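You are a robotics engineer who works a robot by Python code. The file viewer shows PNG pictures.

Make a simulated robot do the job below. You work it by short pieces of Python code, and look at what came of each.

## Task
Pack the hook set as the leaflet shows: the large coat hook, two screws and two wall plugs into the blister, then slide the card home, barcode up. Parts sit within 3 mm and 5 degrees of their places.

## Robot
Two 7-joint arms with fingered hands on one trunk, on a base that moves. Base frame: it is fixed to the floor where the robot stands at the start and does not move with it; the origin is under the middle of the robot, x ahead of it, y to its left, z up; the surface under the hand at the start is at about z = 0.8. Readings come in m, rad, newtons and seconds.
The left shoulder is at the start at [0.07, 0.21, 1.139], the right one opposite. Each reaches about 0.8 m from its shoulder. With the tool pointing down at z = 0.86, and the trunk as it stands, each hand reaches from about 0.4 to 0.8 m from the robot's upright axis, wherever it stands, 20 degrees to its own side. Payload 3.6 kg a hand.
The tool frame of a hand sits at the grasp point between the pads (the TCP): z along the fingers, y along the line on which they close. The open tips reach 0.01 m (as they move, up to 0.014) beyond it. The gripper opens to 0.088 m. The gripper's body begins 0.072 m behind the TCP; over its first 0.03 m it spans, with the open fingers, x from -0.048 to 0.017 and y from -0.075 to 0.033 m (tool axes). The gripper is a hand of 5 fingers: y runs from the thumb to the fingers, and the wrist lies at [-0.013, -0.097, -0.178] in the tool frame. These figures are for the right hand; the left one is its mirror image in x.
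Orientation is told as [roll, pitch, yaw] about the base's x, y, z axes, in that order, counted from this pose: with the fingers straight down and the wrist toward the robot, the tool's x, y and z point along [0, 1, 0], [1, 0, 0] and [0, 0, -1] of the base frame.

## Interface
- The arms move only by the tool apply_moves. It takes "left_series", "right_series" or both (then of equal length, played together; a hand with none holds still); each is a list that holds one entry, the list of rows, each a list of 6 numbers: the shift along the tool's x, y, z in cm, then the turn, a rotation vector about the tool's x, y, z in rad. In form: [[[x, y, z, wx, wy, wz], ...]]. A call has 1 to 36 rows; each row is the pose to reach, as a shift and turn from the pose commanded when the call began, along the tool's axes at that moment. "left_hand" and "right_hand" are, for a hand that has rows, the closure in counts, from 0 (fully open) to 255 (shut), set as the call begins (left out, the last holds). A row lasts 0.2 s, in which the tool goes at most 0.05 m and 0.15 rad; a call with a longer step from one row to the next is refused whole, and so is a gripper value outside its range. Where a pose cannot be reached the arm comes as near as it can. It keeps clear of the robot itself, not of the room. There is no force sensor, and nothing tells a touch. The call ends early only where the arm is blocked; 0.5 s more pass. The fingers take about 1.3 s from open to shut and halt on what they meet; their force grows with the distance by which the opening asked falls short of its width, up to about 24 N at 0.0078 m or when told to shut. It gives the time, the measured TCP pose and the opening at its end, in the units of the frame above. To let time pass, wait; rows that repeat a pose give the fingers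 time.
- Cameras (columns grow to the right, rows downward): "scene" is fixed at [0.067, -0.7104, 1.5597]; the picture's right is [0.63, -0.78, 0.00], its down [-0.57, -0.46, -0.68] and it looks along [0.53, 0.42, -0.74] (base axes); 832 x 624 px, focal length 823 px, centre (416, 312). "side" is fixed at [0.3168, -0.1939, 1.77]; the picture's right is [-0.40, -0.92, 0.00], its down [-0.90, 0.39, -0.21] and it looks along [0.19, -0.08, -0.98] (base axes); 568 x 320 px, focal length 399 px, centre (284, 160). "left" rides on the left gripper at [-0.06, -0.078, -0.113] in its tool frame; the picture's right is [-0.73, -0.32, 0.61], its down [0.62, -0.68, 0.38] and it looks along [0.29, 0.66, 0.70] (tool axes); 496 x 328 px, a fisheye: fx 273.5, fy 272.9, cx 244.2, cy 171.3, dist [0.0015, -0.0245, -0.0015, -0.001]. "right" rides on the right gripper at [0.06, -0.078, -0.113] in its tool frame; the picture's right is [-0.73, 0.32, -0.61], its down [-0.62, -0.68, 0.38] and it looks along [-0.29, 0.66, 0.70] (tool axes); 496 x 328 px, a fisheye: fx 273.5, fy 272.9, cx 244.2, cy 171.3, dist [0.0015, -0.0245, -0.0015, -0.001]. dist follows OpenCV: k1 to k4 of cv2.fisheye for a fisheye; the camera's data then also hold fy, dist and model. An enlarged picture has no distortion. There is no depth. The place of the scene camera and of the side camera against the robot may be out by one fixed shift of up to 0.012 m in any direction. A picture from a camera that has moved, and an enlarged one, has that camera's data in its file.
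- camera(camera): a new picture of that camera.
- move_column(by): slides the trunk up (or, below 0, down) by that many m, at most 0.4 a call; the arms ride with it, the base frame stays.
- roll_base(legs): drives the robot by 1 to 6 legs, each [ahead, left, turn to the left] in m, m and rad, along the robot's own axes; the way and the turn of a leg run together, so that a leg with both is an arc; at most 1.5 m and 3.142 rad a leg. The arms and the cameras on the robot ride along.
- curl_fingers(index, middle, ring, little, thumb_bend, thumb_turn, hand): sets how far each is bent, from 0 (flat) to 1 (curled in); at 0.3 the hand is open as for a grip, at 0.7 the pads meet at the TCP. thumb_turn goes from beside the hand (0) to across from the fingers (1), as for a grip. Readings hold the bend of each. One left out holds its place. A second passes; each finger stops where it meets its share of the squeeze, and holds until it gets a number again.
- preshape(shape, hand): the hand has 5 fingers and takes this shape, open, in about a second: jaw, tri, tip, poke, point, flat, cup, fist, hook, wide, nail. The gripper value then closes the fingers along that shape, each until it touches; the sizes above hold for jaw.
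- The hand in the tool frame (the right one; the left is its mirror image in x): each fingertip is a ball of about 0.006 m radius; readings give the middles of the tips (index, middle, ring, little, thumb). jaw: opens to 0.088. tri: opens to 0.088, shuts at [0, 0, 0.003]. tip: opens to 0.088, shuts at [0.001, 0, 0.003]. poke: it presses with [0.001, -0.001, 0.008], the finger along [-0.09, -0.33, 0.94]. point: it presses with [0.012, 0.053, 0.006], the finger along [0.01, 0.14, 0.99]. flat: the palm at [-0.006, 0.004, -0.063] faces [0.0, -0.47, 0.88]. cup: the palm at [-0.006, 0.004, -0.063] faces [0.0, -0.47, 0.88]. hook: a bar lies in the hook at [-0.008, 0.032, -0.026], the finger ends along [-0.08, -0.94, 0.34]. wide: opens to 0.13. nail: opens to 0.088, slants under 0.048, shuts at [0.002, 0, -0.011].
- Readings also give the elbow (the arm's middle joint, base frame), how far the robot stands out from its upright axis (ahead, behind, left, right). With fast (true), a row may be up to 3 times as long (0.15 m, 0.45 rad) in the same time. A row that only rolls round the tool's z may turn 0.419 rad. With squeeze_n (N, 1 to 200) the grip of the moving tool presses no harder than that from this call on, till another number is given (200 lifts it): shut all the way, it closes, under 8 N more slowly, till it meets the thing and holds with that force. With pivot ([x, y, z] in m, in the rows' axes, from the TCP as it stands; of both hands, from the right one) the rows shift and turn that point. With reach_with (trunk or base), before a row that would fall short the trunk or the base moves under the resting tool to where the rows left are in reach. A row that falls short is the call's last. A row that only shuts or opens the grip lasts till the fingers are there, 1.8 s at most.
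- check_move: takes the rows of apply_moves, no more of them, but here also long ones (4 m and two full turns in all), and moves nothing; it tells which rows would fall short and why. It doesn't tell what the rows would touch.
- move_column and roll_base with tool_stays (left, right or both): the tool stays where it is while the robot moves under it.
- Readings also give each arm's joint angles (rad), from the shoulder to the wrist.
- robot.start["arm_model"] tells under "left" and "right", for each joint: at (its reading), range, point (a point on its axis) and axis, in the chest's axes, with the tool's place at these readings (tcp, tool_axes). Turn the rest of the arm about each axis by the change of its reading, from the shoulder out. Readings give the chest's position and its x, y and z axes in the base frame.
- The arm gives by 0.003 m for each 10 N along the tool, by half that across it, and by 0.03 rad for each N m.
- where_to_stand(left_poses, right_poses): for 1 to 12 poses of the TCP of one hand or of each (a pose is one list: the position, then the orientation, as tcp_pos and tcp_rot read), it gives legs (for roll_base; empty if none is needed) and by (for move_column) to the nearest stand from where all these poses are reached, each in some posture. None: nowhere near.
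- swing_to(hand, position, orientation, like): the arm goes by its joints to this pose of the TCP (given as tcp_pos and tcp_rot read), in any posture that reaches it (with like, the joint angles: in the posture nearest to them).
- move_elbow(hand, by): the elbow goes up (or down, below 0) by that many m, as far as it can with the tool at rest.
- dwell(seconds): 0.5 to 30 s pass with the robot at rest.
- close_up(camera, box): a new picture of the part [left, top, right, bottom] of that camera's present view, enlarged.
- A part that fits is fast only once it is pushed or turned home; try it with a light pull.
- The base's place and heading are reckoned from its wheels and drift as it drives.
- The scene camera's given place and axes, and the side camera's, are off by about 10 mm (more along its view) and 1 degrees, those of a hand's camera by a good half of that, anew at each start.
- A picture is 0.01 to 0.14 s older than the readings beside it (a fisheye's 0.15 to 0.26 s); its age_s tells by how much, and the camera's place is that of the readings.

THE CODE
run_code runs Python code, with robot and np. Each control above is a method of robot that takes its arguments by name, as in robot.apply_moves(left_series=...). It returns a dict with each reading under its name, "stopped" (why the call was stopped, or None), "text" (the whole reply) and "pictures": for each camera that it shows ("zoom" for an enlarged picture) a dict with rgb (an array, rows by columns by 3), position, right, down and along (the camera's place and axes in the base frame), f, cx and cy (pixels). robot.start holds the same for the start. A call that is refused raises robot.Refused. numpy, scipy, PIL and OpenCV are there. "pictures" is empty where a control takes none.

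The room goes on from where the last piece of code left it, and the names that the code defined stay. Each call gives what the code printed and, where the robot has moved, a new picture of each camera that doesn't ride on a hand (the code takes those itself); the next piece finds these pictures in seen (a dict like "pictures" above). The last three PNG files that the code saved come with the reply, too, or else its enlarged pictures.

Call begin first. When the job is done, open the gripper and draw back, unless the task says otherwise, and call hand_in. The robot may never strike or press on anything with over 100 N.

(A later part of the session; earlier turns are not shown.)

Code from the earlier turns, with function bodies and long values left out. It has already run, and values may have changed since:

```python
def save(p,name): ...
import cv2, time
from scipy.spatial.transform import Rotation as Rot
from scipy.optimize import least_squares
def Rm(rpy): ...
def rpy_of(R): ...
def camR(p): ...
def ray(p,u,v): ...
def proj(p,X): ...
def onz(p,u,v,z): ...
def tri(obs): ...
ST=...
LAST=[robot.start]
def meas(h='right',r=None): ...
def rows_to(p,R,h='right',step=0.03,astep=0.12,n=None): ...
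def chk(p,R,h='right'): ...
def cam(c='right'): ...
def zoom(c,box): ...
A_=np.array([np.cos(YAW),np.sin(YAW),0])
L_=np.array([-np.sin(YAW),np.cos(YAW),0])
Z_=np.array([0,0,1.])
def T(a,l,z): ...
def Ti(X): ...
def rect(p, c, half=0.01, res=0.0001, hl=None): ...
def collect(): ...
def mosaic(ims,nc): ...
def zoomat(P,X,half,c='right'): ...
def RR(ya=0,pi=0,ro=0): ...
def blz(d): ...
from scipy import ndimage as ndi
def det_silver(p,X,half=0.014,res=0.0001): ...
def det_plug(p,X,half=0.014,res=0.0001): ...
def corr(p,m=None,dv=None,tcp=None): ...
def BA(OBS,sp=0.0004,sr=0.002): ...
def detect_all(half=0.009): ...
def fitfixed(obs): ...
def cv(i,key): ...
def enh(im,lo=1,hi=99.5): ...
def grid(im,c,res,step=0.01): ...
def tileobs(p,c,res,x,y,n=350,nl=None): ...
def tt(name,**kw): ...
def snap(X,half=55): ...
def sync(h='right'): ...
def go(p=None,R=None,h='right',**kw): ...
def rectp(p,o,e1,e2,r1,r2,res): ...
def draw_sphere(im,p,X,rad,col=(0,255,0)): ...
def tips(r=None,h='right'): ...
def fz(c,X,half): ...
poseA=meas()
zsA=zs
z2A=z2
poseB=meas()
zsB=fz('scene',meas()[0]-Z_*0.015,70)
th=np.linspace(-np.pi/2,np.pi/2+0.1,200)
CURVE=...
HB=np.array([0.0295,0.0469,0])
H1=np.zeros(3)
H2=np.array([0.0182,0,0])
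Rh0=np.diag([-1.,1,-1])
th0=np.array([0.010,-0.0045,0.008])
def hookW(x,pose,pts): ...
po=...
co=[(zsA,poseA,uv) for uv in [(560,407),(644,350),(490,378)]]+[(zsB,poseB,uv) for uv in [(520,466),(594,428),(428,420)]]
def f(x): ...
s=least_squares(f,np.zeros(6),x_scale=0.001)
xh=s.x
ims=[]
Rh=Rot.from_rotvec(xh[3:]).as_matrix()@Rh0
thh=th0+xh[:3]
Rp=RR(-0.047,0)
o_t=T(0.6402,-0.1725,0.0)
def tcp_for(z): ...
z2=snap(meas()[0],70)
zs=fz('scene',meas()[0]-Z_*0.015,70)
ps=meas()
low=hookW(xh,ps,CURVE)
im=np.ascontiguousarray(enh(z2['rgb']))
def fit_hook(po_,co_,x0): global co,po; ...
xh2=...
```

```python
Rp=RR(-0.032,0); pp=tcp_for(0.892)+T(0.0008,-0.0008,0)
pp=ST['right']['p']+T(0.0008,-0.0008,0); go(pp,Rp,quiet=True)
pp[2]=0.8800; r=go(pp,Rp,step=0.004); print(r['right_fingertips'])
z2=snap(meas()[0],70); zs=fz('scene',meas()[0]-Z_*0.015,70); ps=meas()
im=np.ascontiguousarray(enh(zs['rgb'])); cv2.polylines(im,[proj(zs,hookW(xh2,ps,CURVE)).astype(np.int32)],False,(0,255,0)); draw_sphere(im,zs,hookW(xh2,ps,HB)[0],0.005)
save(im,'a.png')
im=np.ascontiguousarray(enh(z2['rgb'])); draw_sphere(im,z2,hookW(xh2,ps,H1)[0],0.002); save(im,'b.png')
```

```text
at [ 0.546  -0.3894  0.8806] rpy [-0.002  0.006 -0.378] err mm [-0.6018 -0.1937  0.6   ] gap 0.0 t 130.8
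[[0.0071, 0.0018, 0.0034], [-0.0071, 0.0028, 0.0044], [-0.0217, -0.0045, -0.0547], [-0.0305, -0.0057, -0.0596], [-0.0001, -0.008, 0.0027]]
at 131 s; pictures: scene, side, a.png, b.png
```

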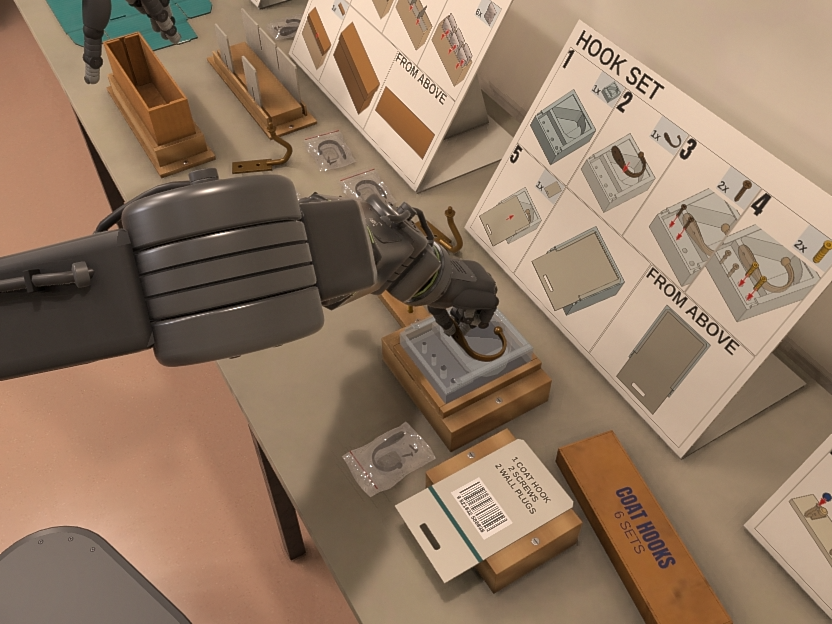

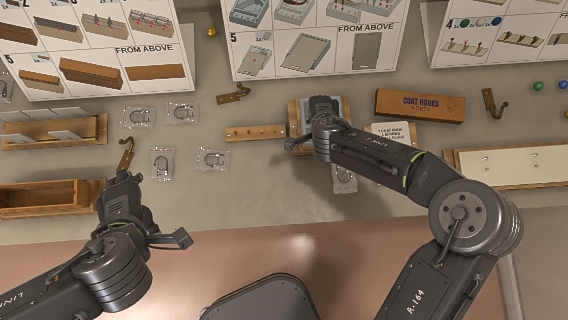

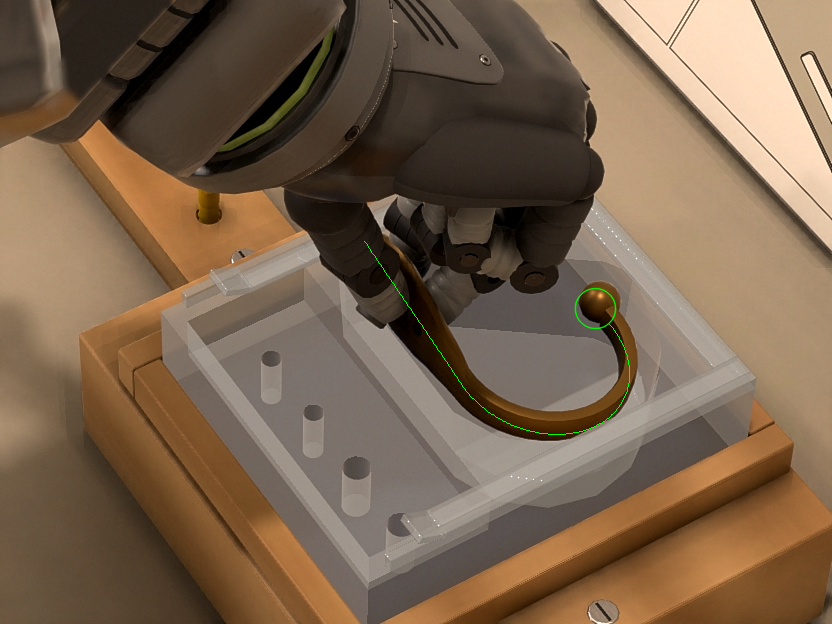

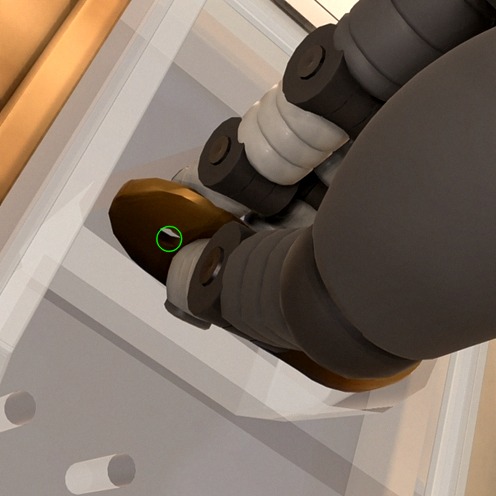

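```python
pp[2]=0.8785; go(pp,Rp,step=0.002)
r=go(grip=220,hold=6); print(r['right_fingertips'])
zs=fz('scene',meas()[0]-Z_*0.015,70); save(enh(zs['rgb']),'a.png')
go(pp+Z_*0.05,Rp,step=0.01)
go(T(0.64,-0.25,0.96),RR(0,0.35),grip=100)
robot.dwell(seconds=0.5); P=cam(); zb=corr(zoomat(corr(P),T(0.655,-0.198,0.855),65))
save(rectp(zb,T(0,0,0.852),-L_,A_,(0.14,0.255),(0.585,0.71),0.00015),'b.png')
zs=fz('scene',T(0.65,-0.198,0.855),70); save(enh(zs['rgb']),'c.png')
```

```text
at [ 0.5463 -0.3892  0.8805] rpy [-0.002  0.006 -0.377] err mm [-0.3018  0.0063  2.    ] gap 0.0 t 131.8
at [ 0.5461 -0.3891  0.8801] rpy [-0.006  0.007 -0.376] err mm [-0.5018  0.1063  1.6   ] gap 0.012 t 134.6
[[0.0059, 0.0117, 0.0026], [-0.0071, 0.0118, 0.0036], [-0.0212, -0.0061, -0.047], [-0.0303, -0.007, -0.052], [0.0, -0.0135, 0.0033]]
at [ 0.5473 -0.3899  0.9291] rpy [-0.002  0.005 -0.379] err mm [ 0.6982 -0.6937  0.6   ] gap 0.0134 t 136.3
at [ 0.5175 -0.4511  0.9608] rpy [-0.001  0.352 -0.348] err mm [-0.2391  0.6147  0.8   ] gap 0.0516 t 137.5
at 138 s; pictures: scene, side, a.png, b.png, c.png
```

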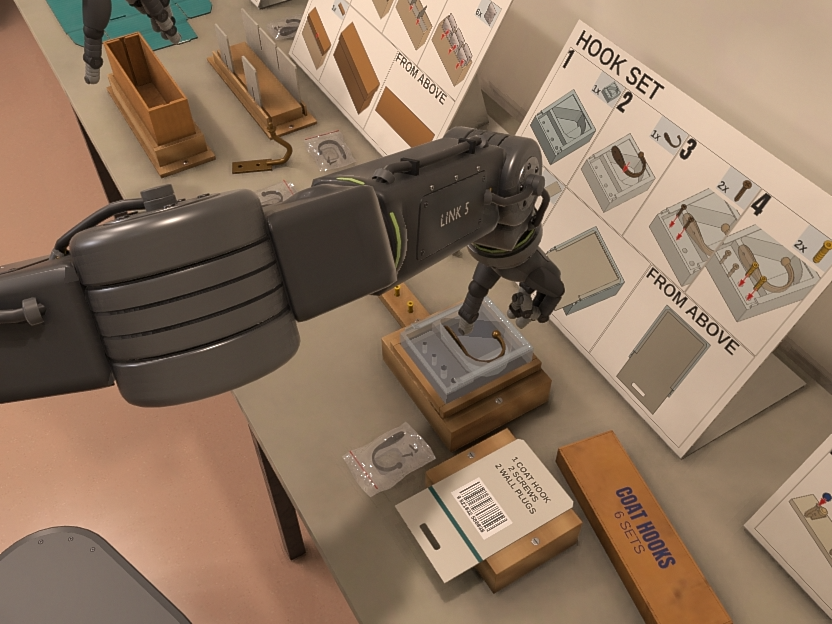

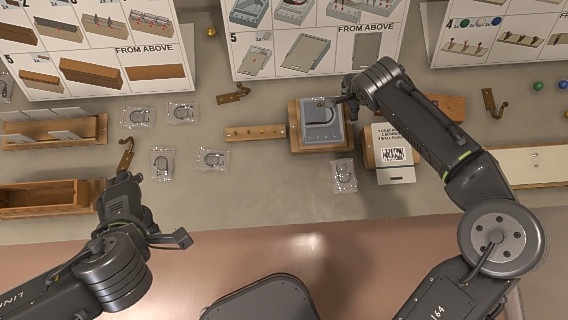

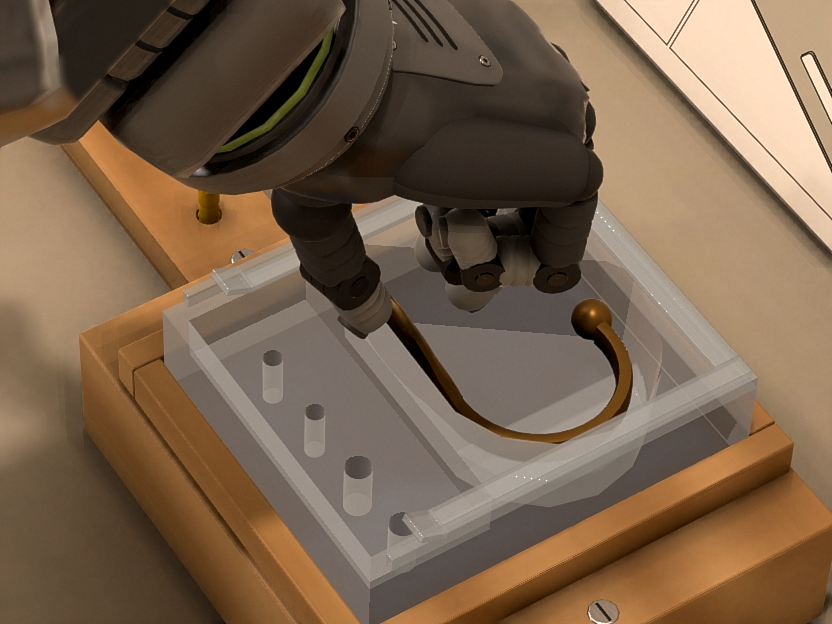

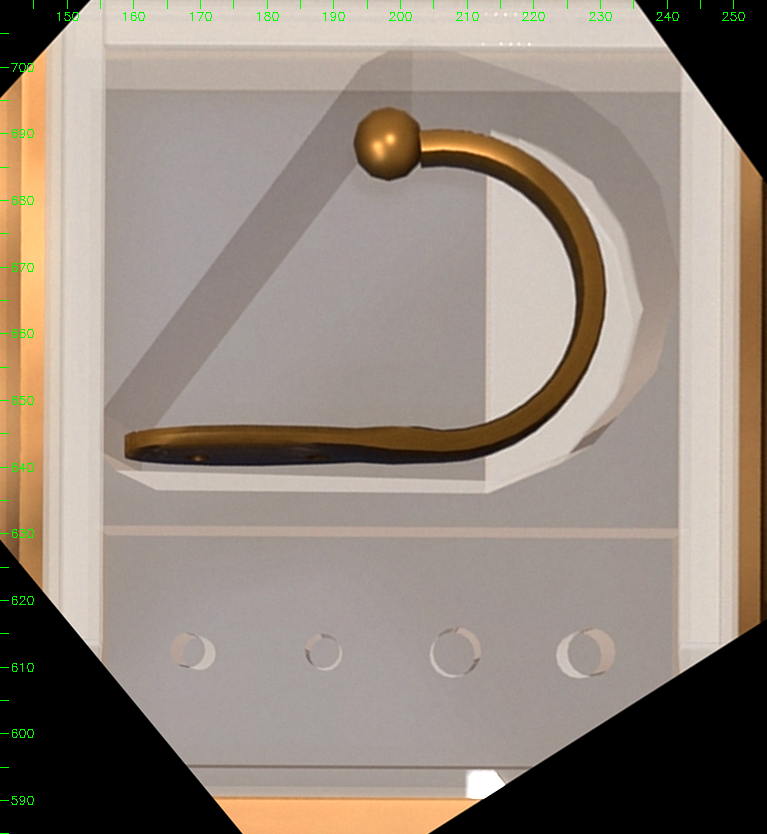

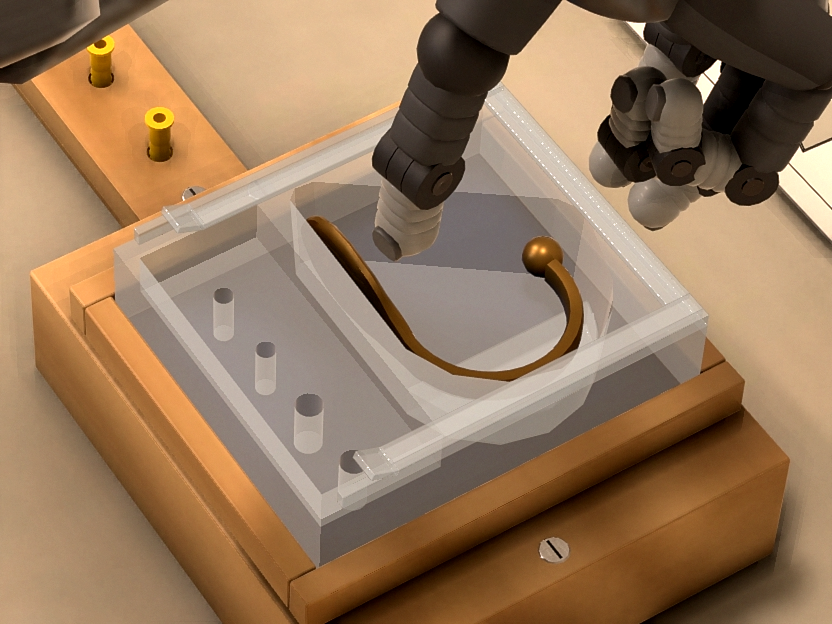

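```python
BV=[zb]
def bview(a,l,z,ya,pi,ro=0,half=65):
    go(T(a,l,z),RR(ya,pi,ro),quiet=True); robot.dwell(seconds=0.5); P=cam(); return corr(zoomat(corr(P),T(0.655,-0.198,0.855),half))
BV.append(bview(0.66,-0.30,0.96,0.3,0.3,0.3))
BV.append(bview(0.72,-0.22,0.95,0.0,0.55,0.0))
BV.append(bview(0.58,-0.22,0.93,0.0,0.0,0.0))
save(mosaic([rectp(p,T(0,0,0.853),-L_,A_,(0.145,0.25),(0.60,0.705),0.00015) for p in BV],2),'a.png')
for p in BV: print(Ti(p['position']))
```

```text
!! off target 0.016228675361111996 0.06900475171882323
clock: 141.2
left_tcp_pos: [0.4659, -0.0282, 1.1127]
left_tcp_rot: [0.002, 0.002, 0.002]
left_finger_gap: 0.0876
left_shape: jaw
left_bend: [0.3, 0.3, 0.3, 0.3, 0.3, 0.97]
left_fingertips: [[-0.0055, 0.0492, 0.0019], [0.0093, 0.0496, 0.0023], [0.023, 0.0505, -0.0011], [0.0368, 0.0482, -0.0163], [-0.0002, -0.0503, 0.0013]]
left_joint angles: [2.192, 0.298, -1.747, 1.885, 1.491, -1.405, 1.597]
left_
[ 0.6043 -0.1973  1.0916]
[ 0.6161 -0.2956  1.1006]
[ 0.6932 -0.1886  1.0919]
[ 0.4972 -0.1674  1.0421]
at 144 s; pictures: scene, side, a.png
```

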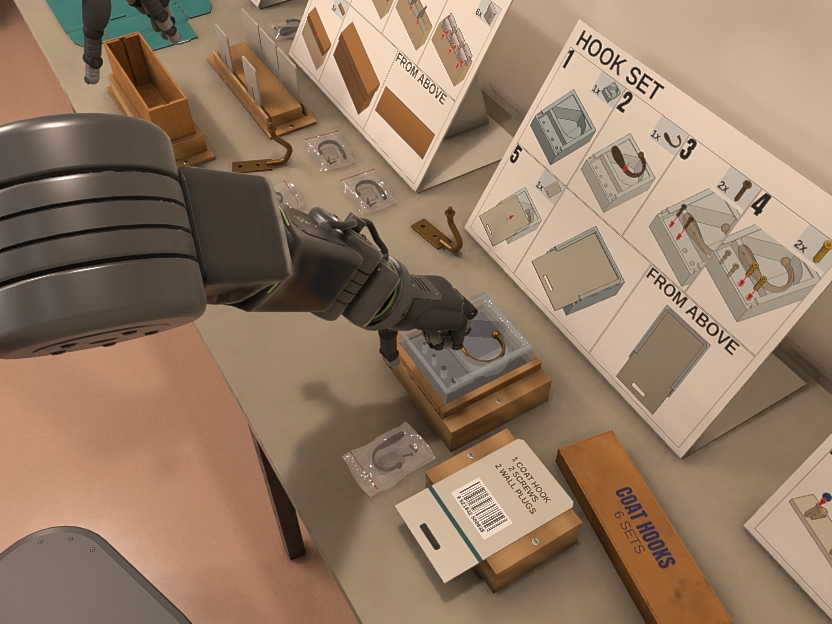

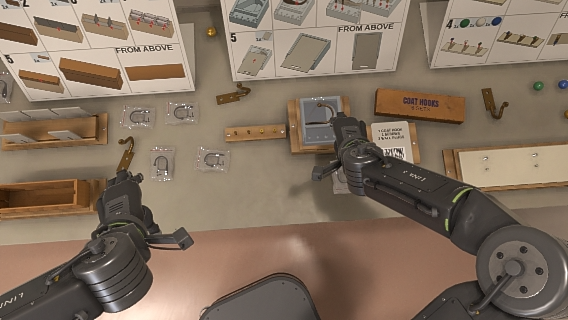

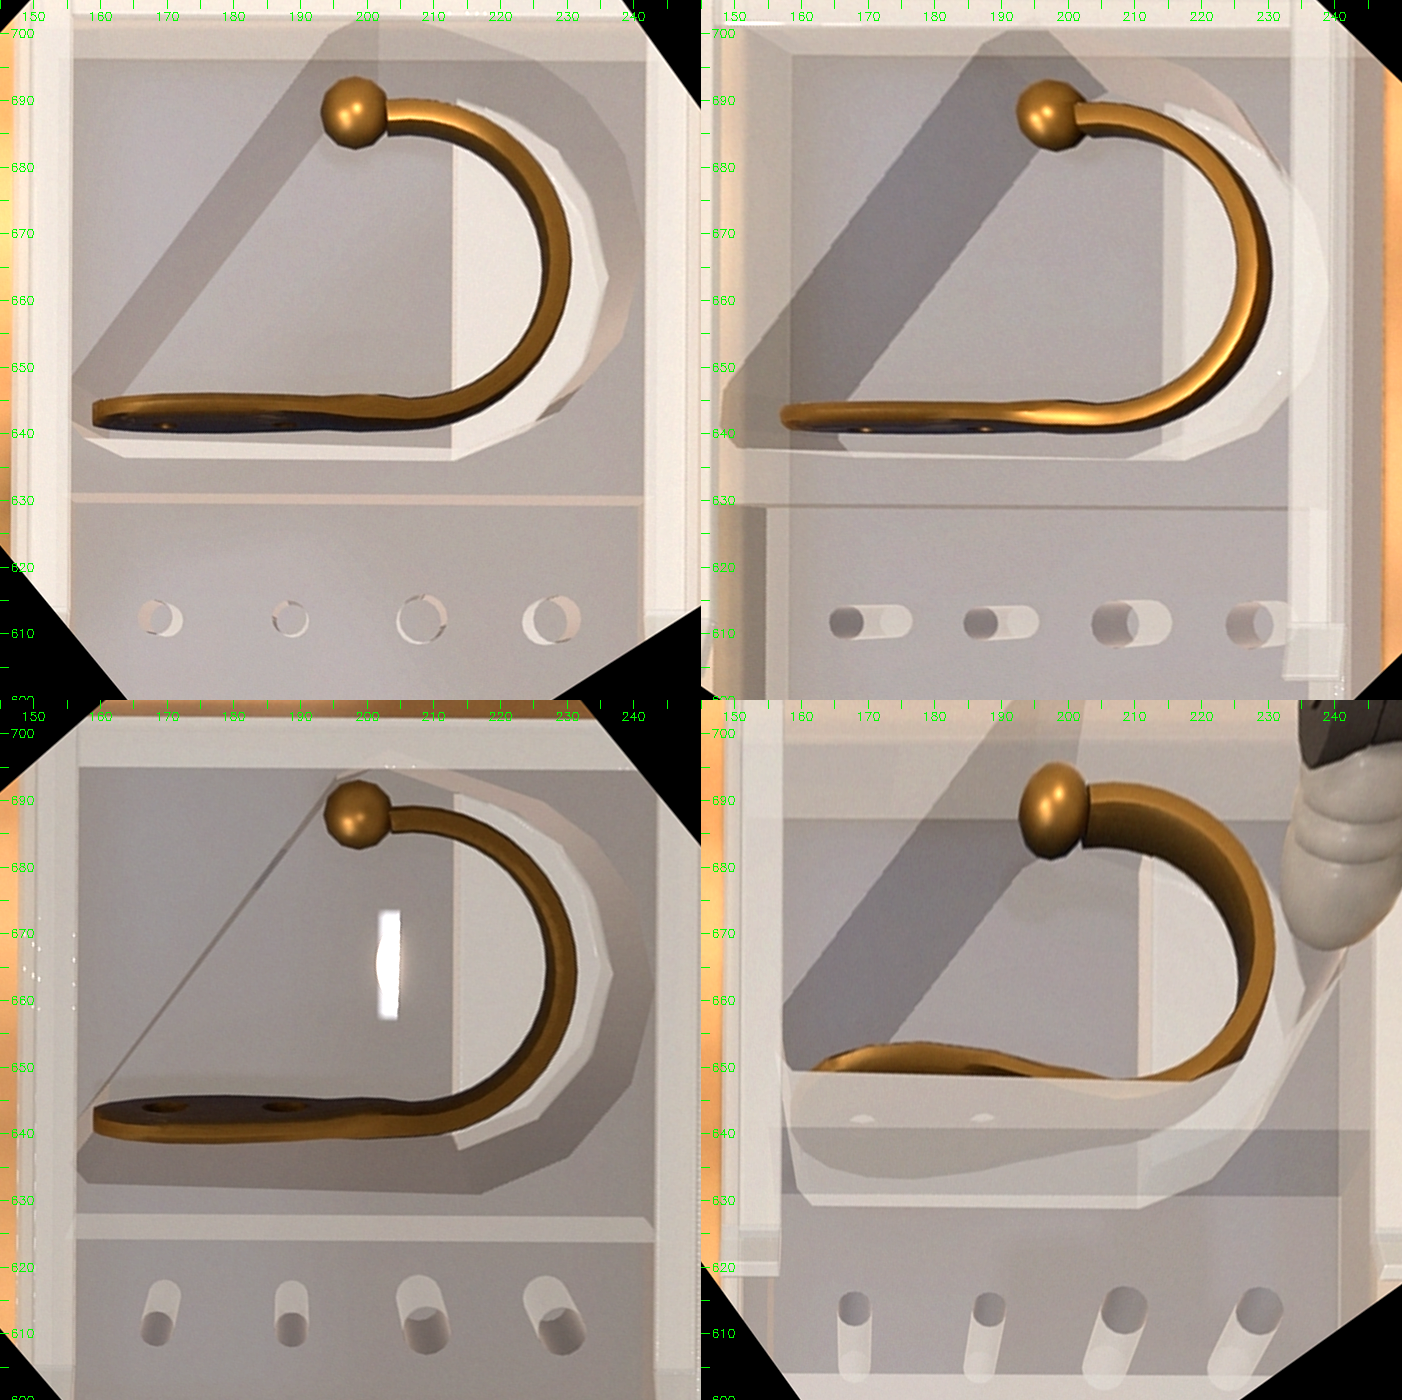

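```python
go(T(0.60,-0.22,0.96),RR(-0.3,0))
r=robot.preshape(shape='poke',hand='right'); LAST[0]=r; print(r['right_fingertips'],r['right_bend'])
Rv=RR(-0.55,0)@Rot.from_rotvec([0,-0.7,0]).as_matrix()
print(Rv[:,0],chk(T(0.58,-0.25,0.96),Rv))
go(T(0.58,-0.25,0.96),Rv)
def profile(name=None,half=75):
    p,R=meas(); zs=fz('scene',p-R[:,2]*0.03,half)
    return rectp(zs,p,R[:,1],-R[:,2],(-0.07,0.07),(-0.025,0.085),0.0002)
ims=[profile()]
for sh,g in (('point',None),('tip',225),('tri',225)):
    r=robot.preshape(shape=sh,hand='right'); LAST[0]=r
    if g: r=go(grip=g,hold=5,quiet=True)
    print(sh,r['right_fingertips']); ims.append(profile())
save(mosaic(ims,2),'a.png')
```

```text
at [ 0.4866 -0.4097  0.9618] rpy [-0.002  0.001 -0.642] err mm [-3.642   0.2546  1.8   ] gap 0.0518 t 145.3
[[0.0008, 0.004, 0.0044], [-0.0074, -0.0033, -0.0367], [-0.0214, -0.0056, -0.0413], [-0.032, -0.0068, -0.0449], [0.0113, 0.0023, -0.0304]] [0.67, 0.91, 0.91, 0.91, 1.0, 0.9]
[ 0.5967  0.4784 -0.6442] every row is in reach
right fingertips at the last pose, as now bent (base frame): [[0.46, -0.435, 0.957], [0.471, -0.417, 0.994], [0.463, -0.42, 1.006], [0.458, -0.422, 1.016], [0.482, -0.415, 0.977]]
at [ 0.459  -0.4313  0.9615] rpy [-0.697  0.002 -0.893] err mm [-2.2746  0.1229  1.5   ] gap 0.0 t 148.9
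point [[0.0115, 0.0529, 0.0008], [-0.008, -0.0072, -0.0423], [-0.0207, -0.0095, -0.048], [-0.0312, -0.0078, -0.0508], [0.0163, 0.0283, -0.023]]
tip [[0.001, 0.0117, 0.0027], [-0.0066, -0.0026, -0.0404], [-0.0208, -0.0064, -0.0466], [-0.0313, -0.0074, -0.0523], [0.0002, -0.0115, 0.0017]]
tri [[0.007, 0.0111, 0.0036], [-0.0069, 0.0111, 0.003], [-0.0205, -0.0058, -0.0464], [-0.0293, -0.0072, -0.0521], [0.0, -0.0125, 0.0021]]
at 158 s; pictures: scene, side, a.png
```

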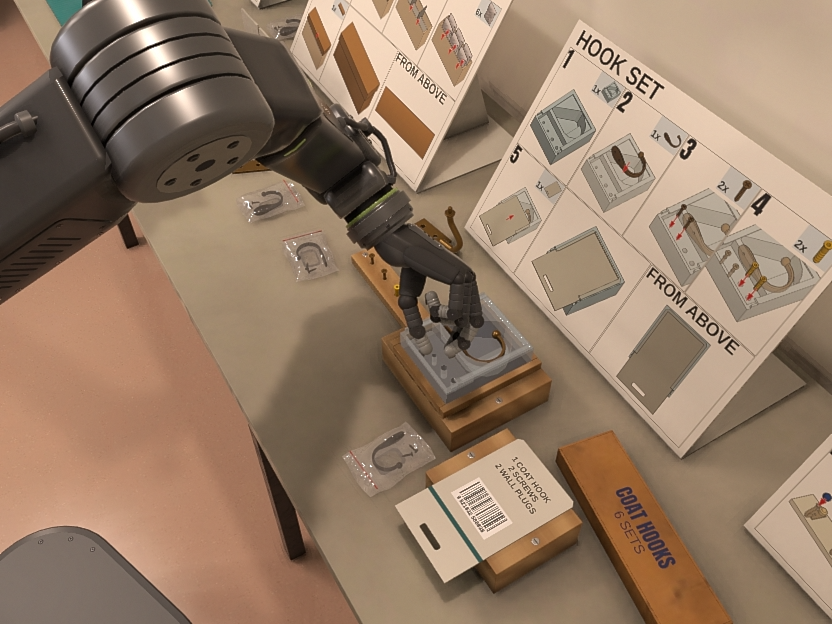

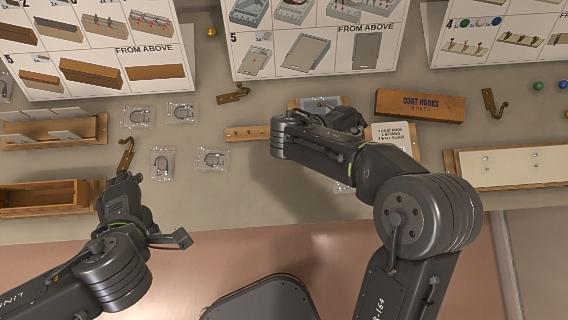

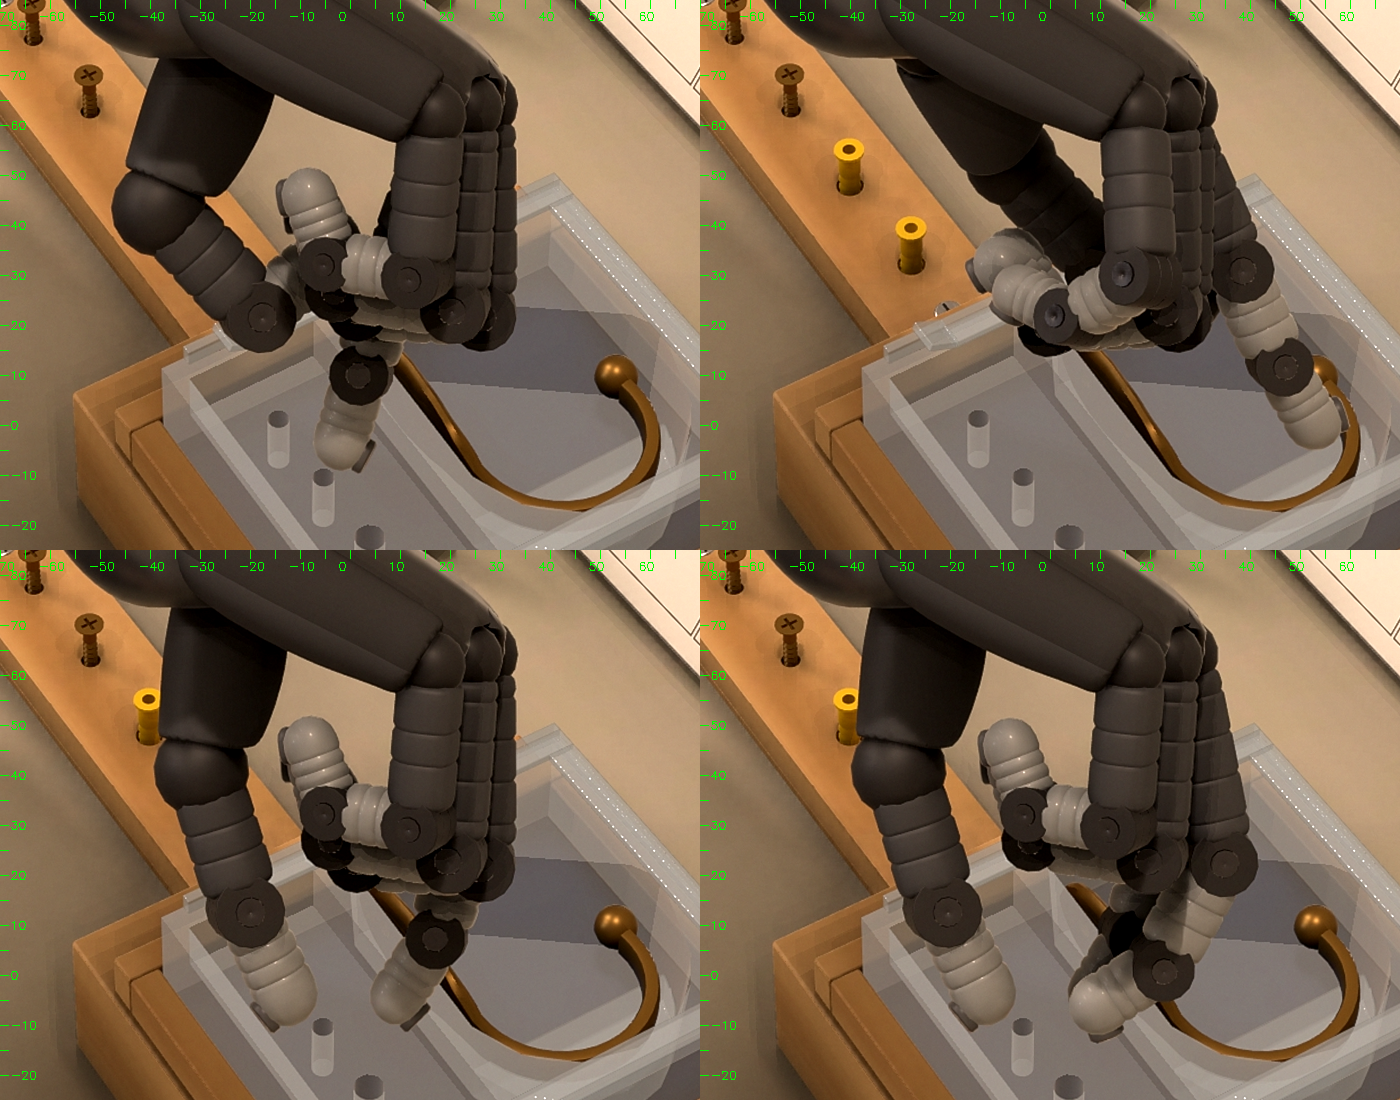

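```python
ST['right']['p']=ST['right']['p']+np.array([-0.002,0.0002,0.0012])
go(T(0.62,-0.22,0.95),RR(0,0))
r=robot.preshape(shape='poke',hand='right'); r=robot.dwell(seconds=1.0); LAST[0]=r; print(r['right_fingertips'])
go(T(0.660,-0.213,0.885),RR(0,0),step=0.02)
z2=snap(meas()[0],60); zs=fz('scene',meas()[0],70); print(LAST[0]['right_fingertips'],Ti(tips()[0]))
ims=[]
for p in (z2,zs):
    im=np.ascontiguousarray(enh(p['rgb'])); draw_sphere(im,p,tips()[0],0.0055); draw_sphere(im,p,tips()[0]-Z_*0.023,0.0055,(255,0,0)); ims.append(im)
save(mosaic(ims,2),'a.png')
```

```text
at [ 0.5071 -0.4163  0.9498] rpy [-0.007 -0.004 -0.34 ] err mm [-1.9635  0.4185 -0.2   ] gap 0.0116 t 160.2
[[0.002, -0.0009, 0.0019], [-0.007, -0.0025, -0.0402], [-0.0216, -0.006, -0.0476], [-0.0309, -0.0068, -0.0514], [0.0057, -0.0035, -0.0353]]
at [ 0.5482 -0.4231  0.8841] rpy [-0.008 -0.002 -0.341] err mm [-0.8739  0.5589 -0.9   ] gap 0.0 t 164.4
[[0.002, -0.0009, 0.0019], [-0.007, -0.0025, -0.0402], [-0.0216, -0.006, -0.0476], [-0.0309, -0.0068, -0.0514], [0.0057, -0.0035, -0.0353]] [ 0.6581 -0.2108  0.8822]
at 165 s; pictures: scene, side, a.png
```

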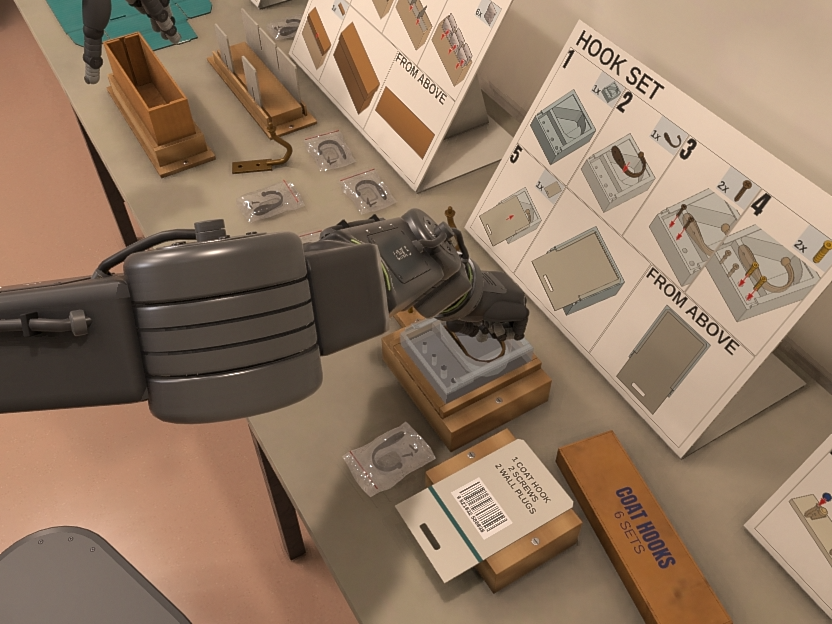

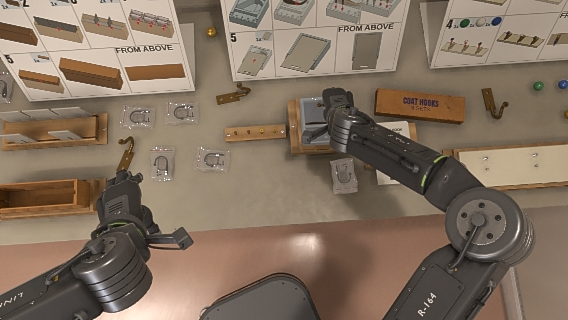

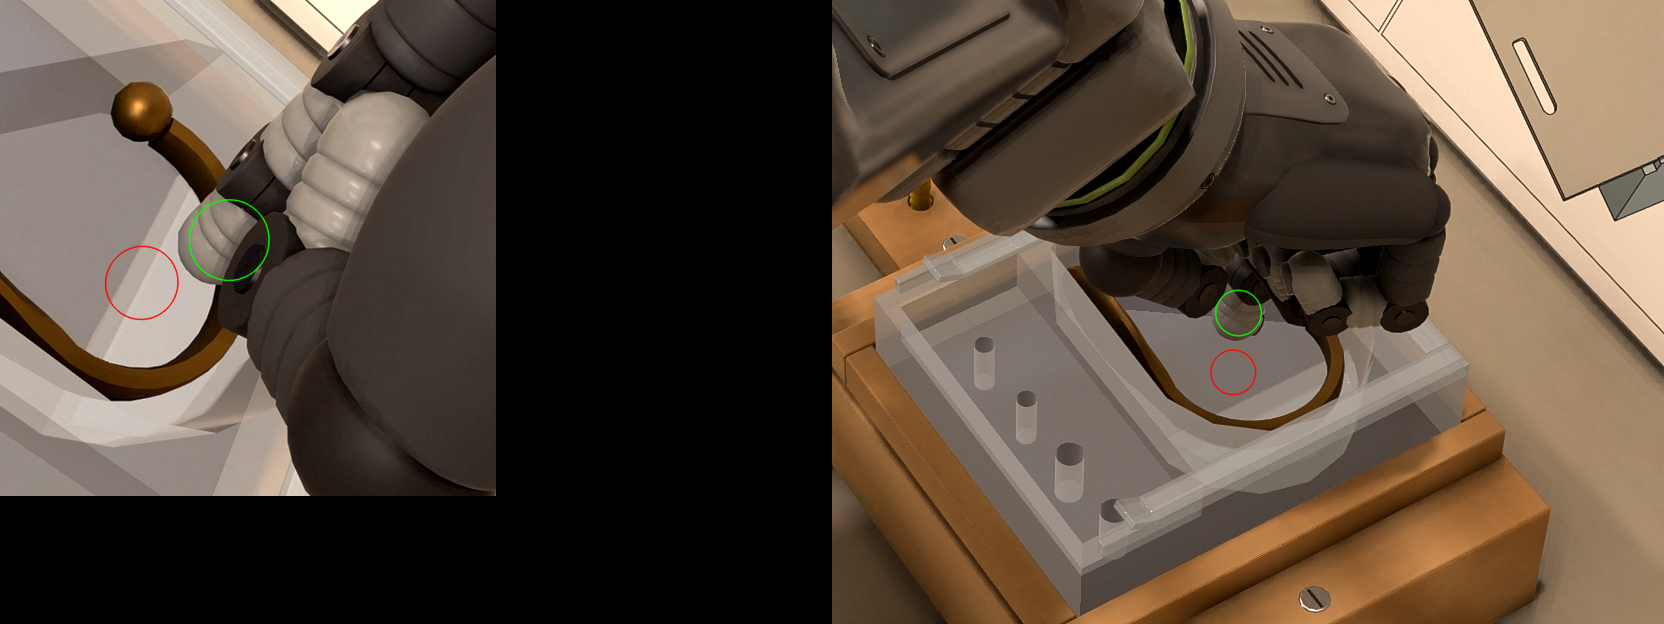

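```python
def ball_pos(p,z=0.853,guess=None):
    c=T(0.6875,-0.199,z) if guess is None else guess
    im=rect(p,c,0.012,0.0001).astype(float); ch=(im[...,0]-im[...,2])/(im.sum(2)+1)
    m=ndi.binary_fill_holes(ch>0.2); m=cv2.morphologyEx(m.astype(np.uint8),cv2.MORPH_OPEN,cv2.getStructuringElement(cv2.MORPH_ELLIPSE,(85,85)))
    if m.sum()==0: return None
    y,x=ndi.center_of_mass(m); return Ti(c-(y-120)*1e-4*A_-(x-120)*1e-4*L_)*1000
print([ball_pos(p) for p in BV])
go(T(0.661,-0.215,0.8635),RR(0,0),step=0.005)
ims=[]
for l in (-0.215,-0.220,-0.2225):
    go(T(0.661,l,0.8635),RR(0,0),step=0.002,quiet=True); z2=snap(meas()[0],60); zs=fz('scene',meas()[0],50)
    print(Ti(meas()[0])*1000,ball_pos(z2),ball_pos(zs),LAST[0]['right_fingertips'][0]); ims+=[enh(z2['rgb'])]
save(mosaic(ims,3),'a.png'); save(enh(zs['rgb']),'b.png')
```

```text
[array([ 688.2106, -198.3122,  853.    ]), array([ 687.8354, -197.8186,  853.    ]), array([ 687.8862, -198.7544,  853.    ]), array([ 688.2943, -201.7589,  853.    ])]
at [ 0.5491 -0.4266  0.864 ] rpy [-0.008  0.001 -0.343] err mm [-0.2386 -0.7208  0.5   ] gap 0.0 t 166.4
[ 660.8913 -215.6987  863.9   ] [ 688.9238 -201.8917  853.    ] None [0.002, -0.0009, 0.0019]
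[ 660.1664 -219.8909  864.8   ] [ 688.9283 -201.8302  853.    ] [ 679.965  -188.9627  853.    ] [0.002, -0.0009, 0.0019]
[ 660.1311 -222.4539  863.2   ] [ 687.8756 -202.2831  853.    ] [ 678.9644 -190.6626  853.    ] [0.002, -0.0009, 0.0019]
at 170 s; pictures: scene, side, a.png, b.png
```

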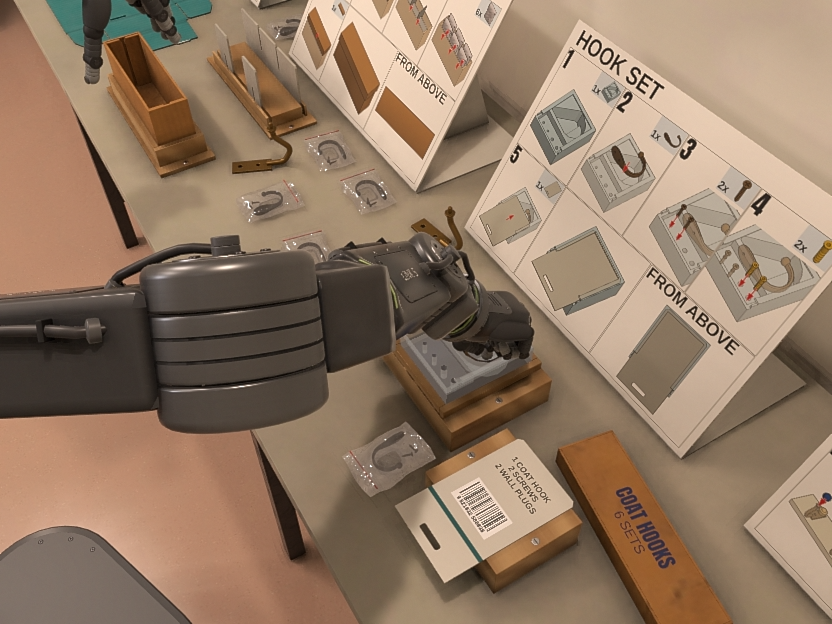

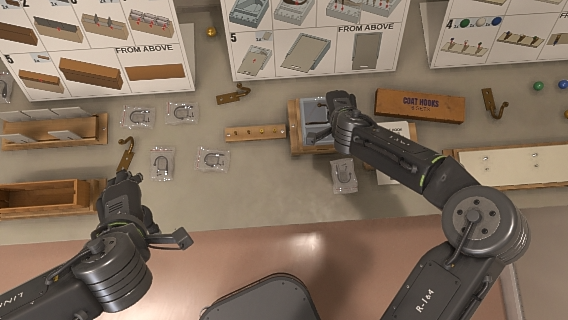

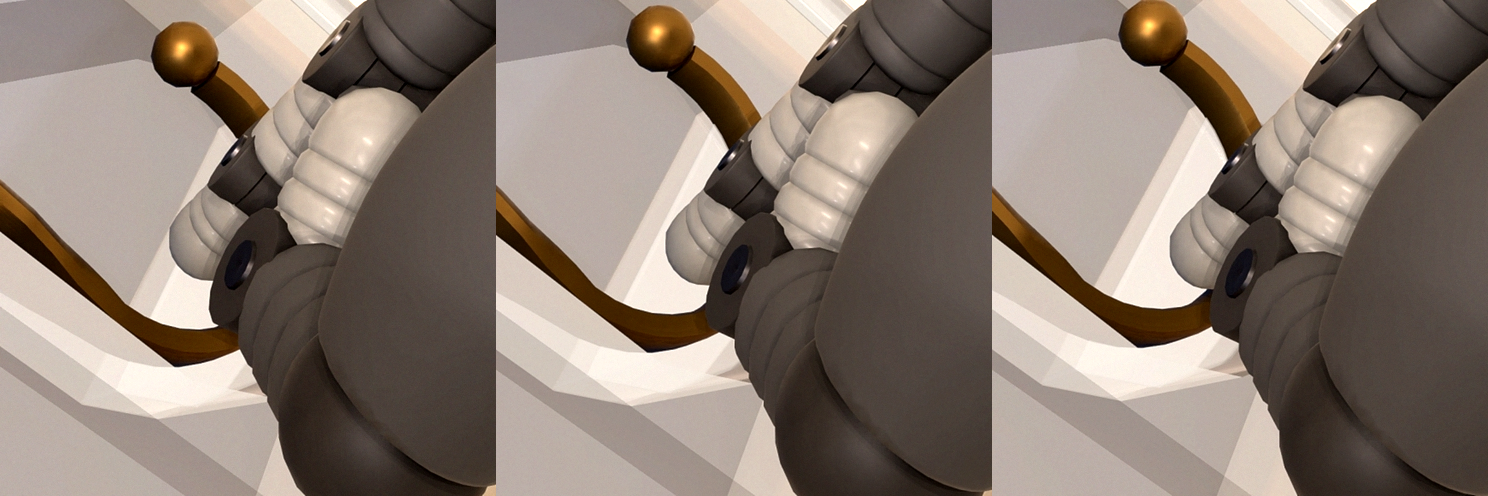

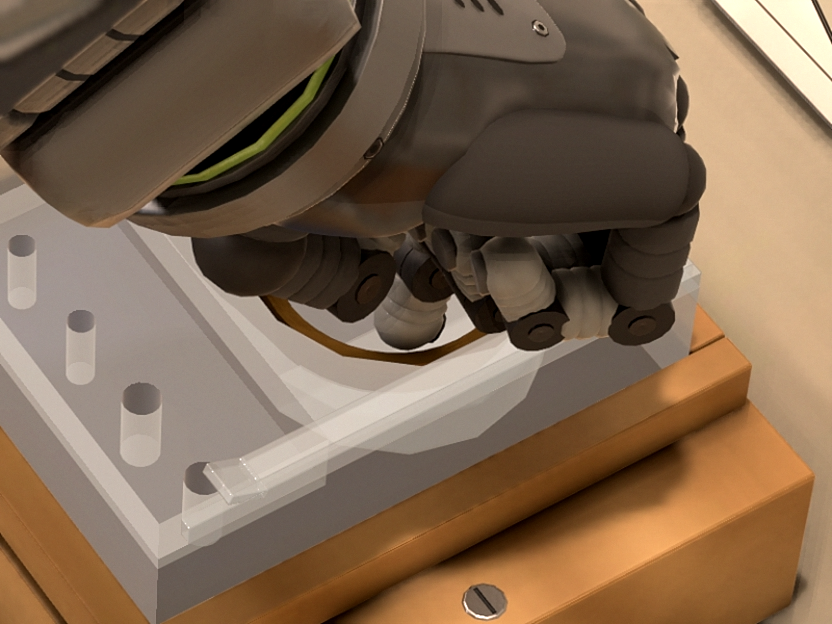

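```python
ims=[];ims2=[]
Xc=T(0.655,-0.225,0.857)
for l in (-0.2225,-0.2245,-0.226):
    go(T(0.661,l,0.863),RR(0,0),step=0.001,quiet=True); z2=snap(meas()[0]+T(0.005,0.015,-0.005),70); zs=fz('scene',Xc,50)
    print(Ti(meas()[0])*1000,ball_pos(z2),LAST[0]['right_fingertips'][0]); ims+=[rectp(z2,T(0,0,0.853),-L_,A_,(0.17,0.245),(0.63,0.705),0.00015)]; ims2+=[rectp(zs,T(0,0,0.857),-L_,A_,(0.17,0.245),(0.63,0.705),0.00015)]
save(mosaic(ims+ims2,3),'a.png')
```

```text
[ 660.1649 -222.548   863.2   ] [ 687.8399 -202.2922  853.    ] [0.002, -0.0009, 0.0019]
[ 660.4355 -223.3008  863.7   ] [ 688.6005 -203.0003  853.    ] [0.002, -0.0009, 0.0019]
[ 660.2119 -225.9314  861.8   ] [ 689.6691 -204.398   853.    ] [0.002, -0.0009, 0.0019]
at 173 s; pictures: scene, side, a.png
```

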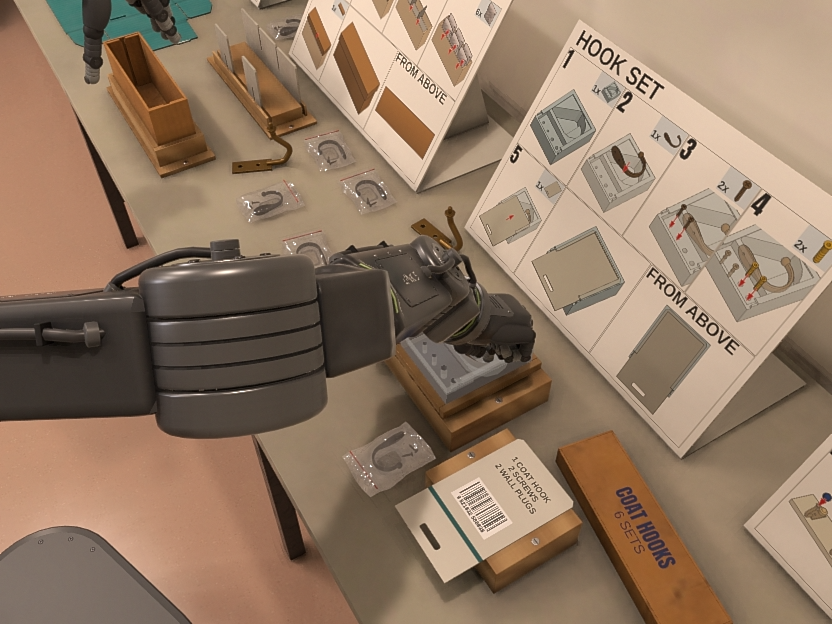

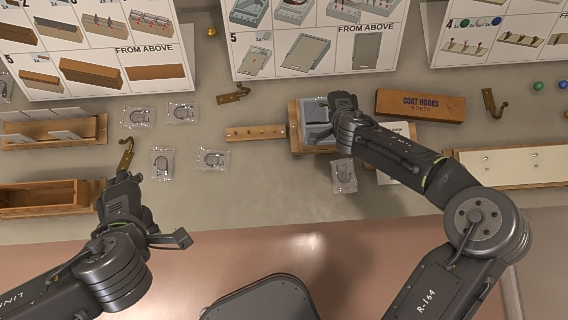

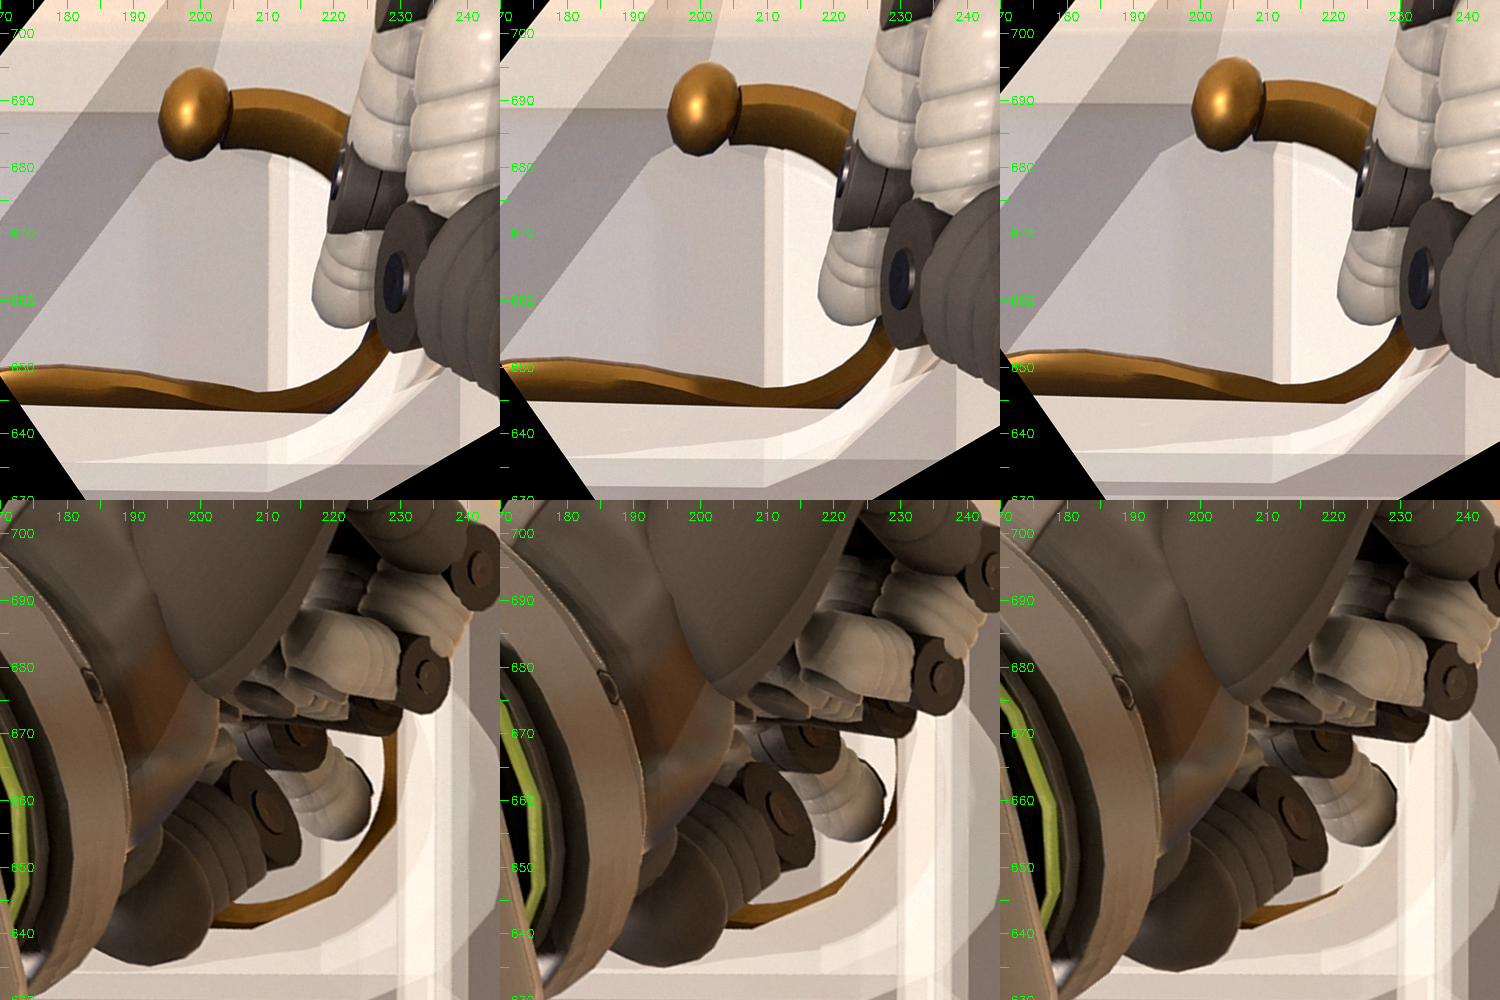

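```python
go(T(0.661,-0.218,0.864),RR(0,0),step=0.003,quiet=True); go(T(0.661,-0.218,0.92),RR(0,0),step=0.015,quiet=True)
BV2=[bview(0.64,-0.25,0.96,0,0.35),bview(0.66,-0.30,0.96,0.3,0.3,0.3)]
save(mosaic([rectp(p,T(0,0,0.853),-L_,A_,(0.145,0.25),(0.60,0.705),0.00015) for p in BV2],2),'a.png')
print([ball_pos(p) for p in BV2])
```

```text
[array([ 688.6056, -204.1709,  853.    ]), array([ 688.5153, -202.8147,  853.    ])]
at 179 s; pictures: scene, side, a.png
```

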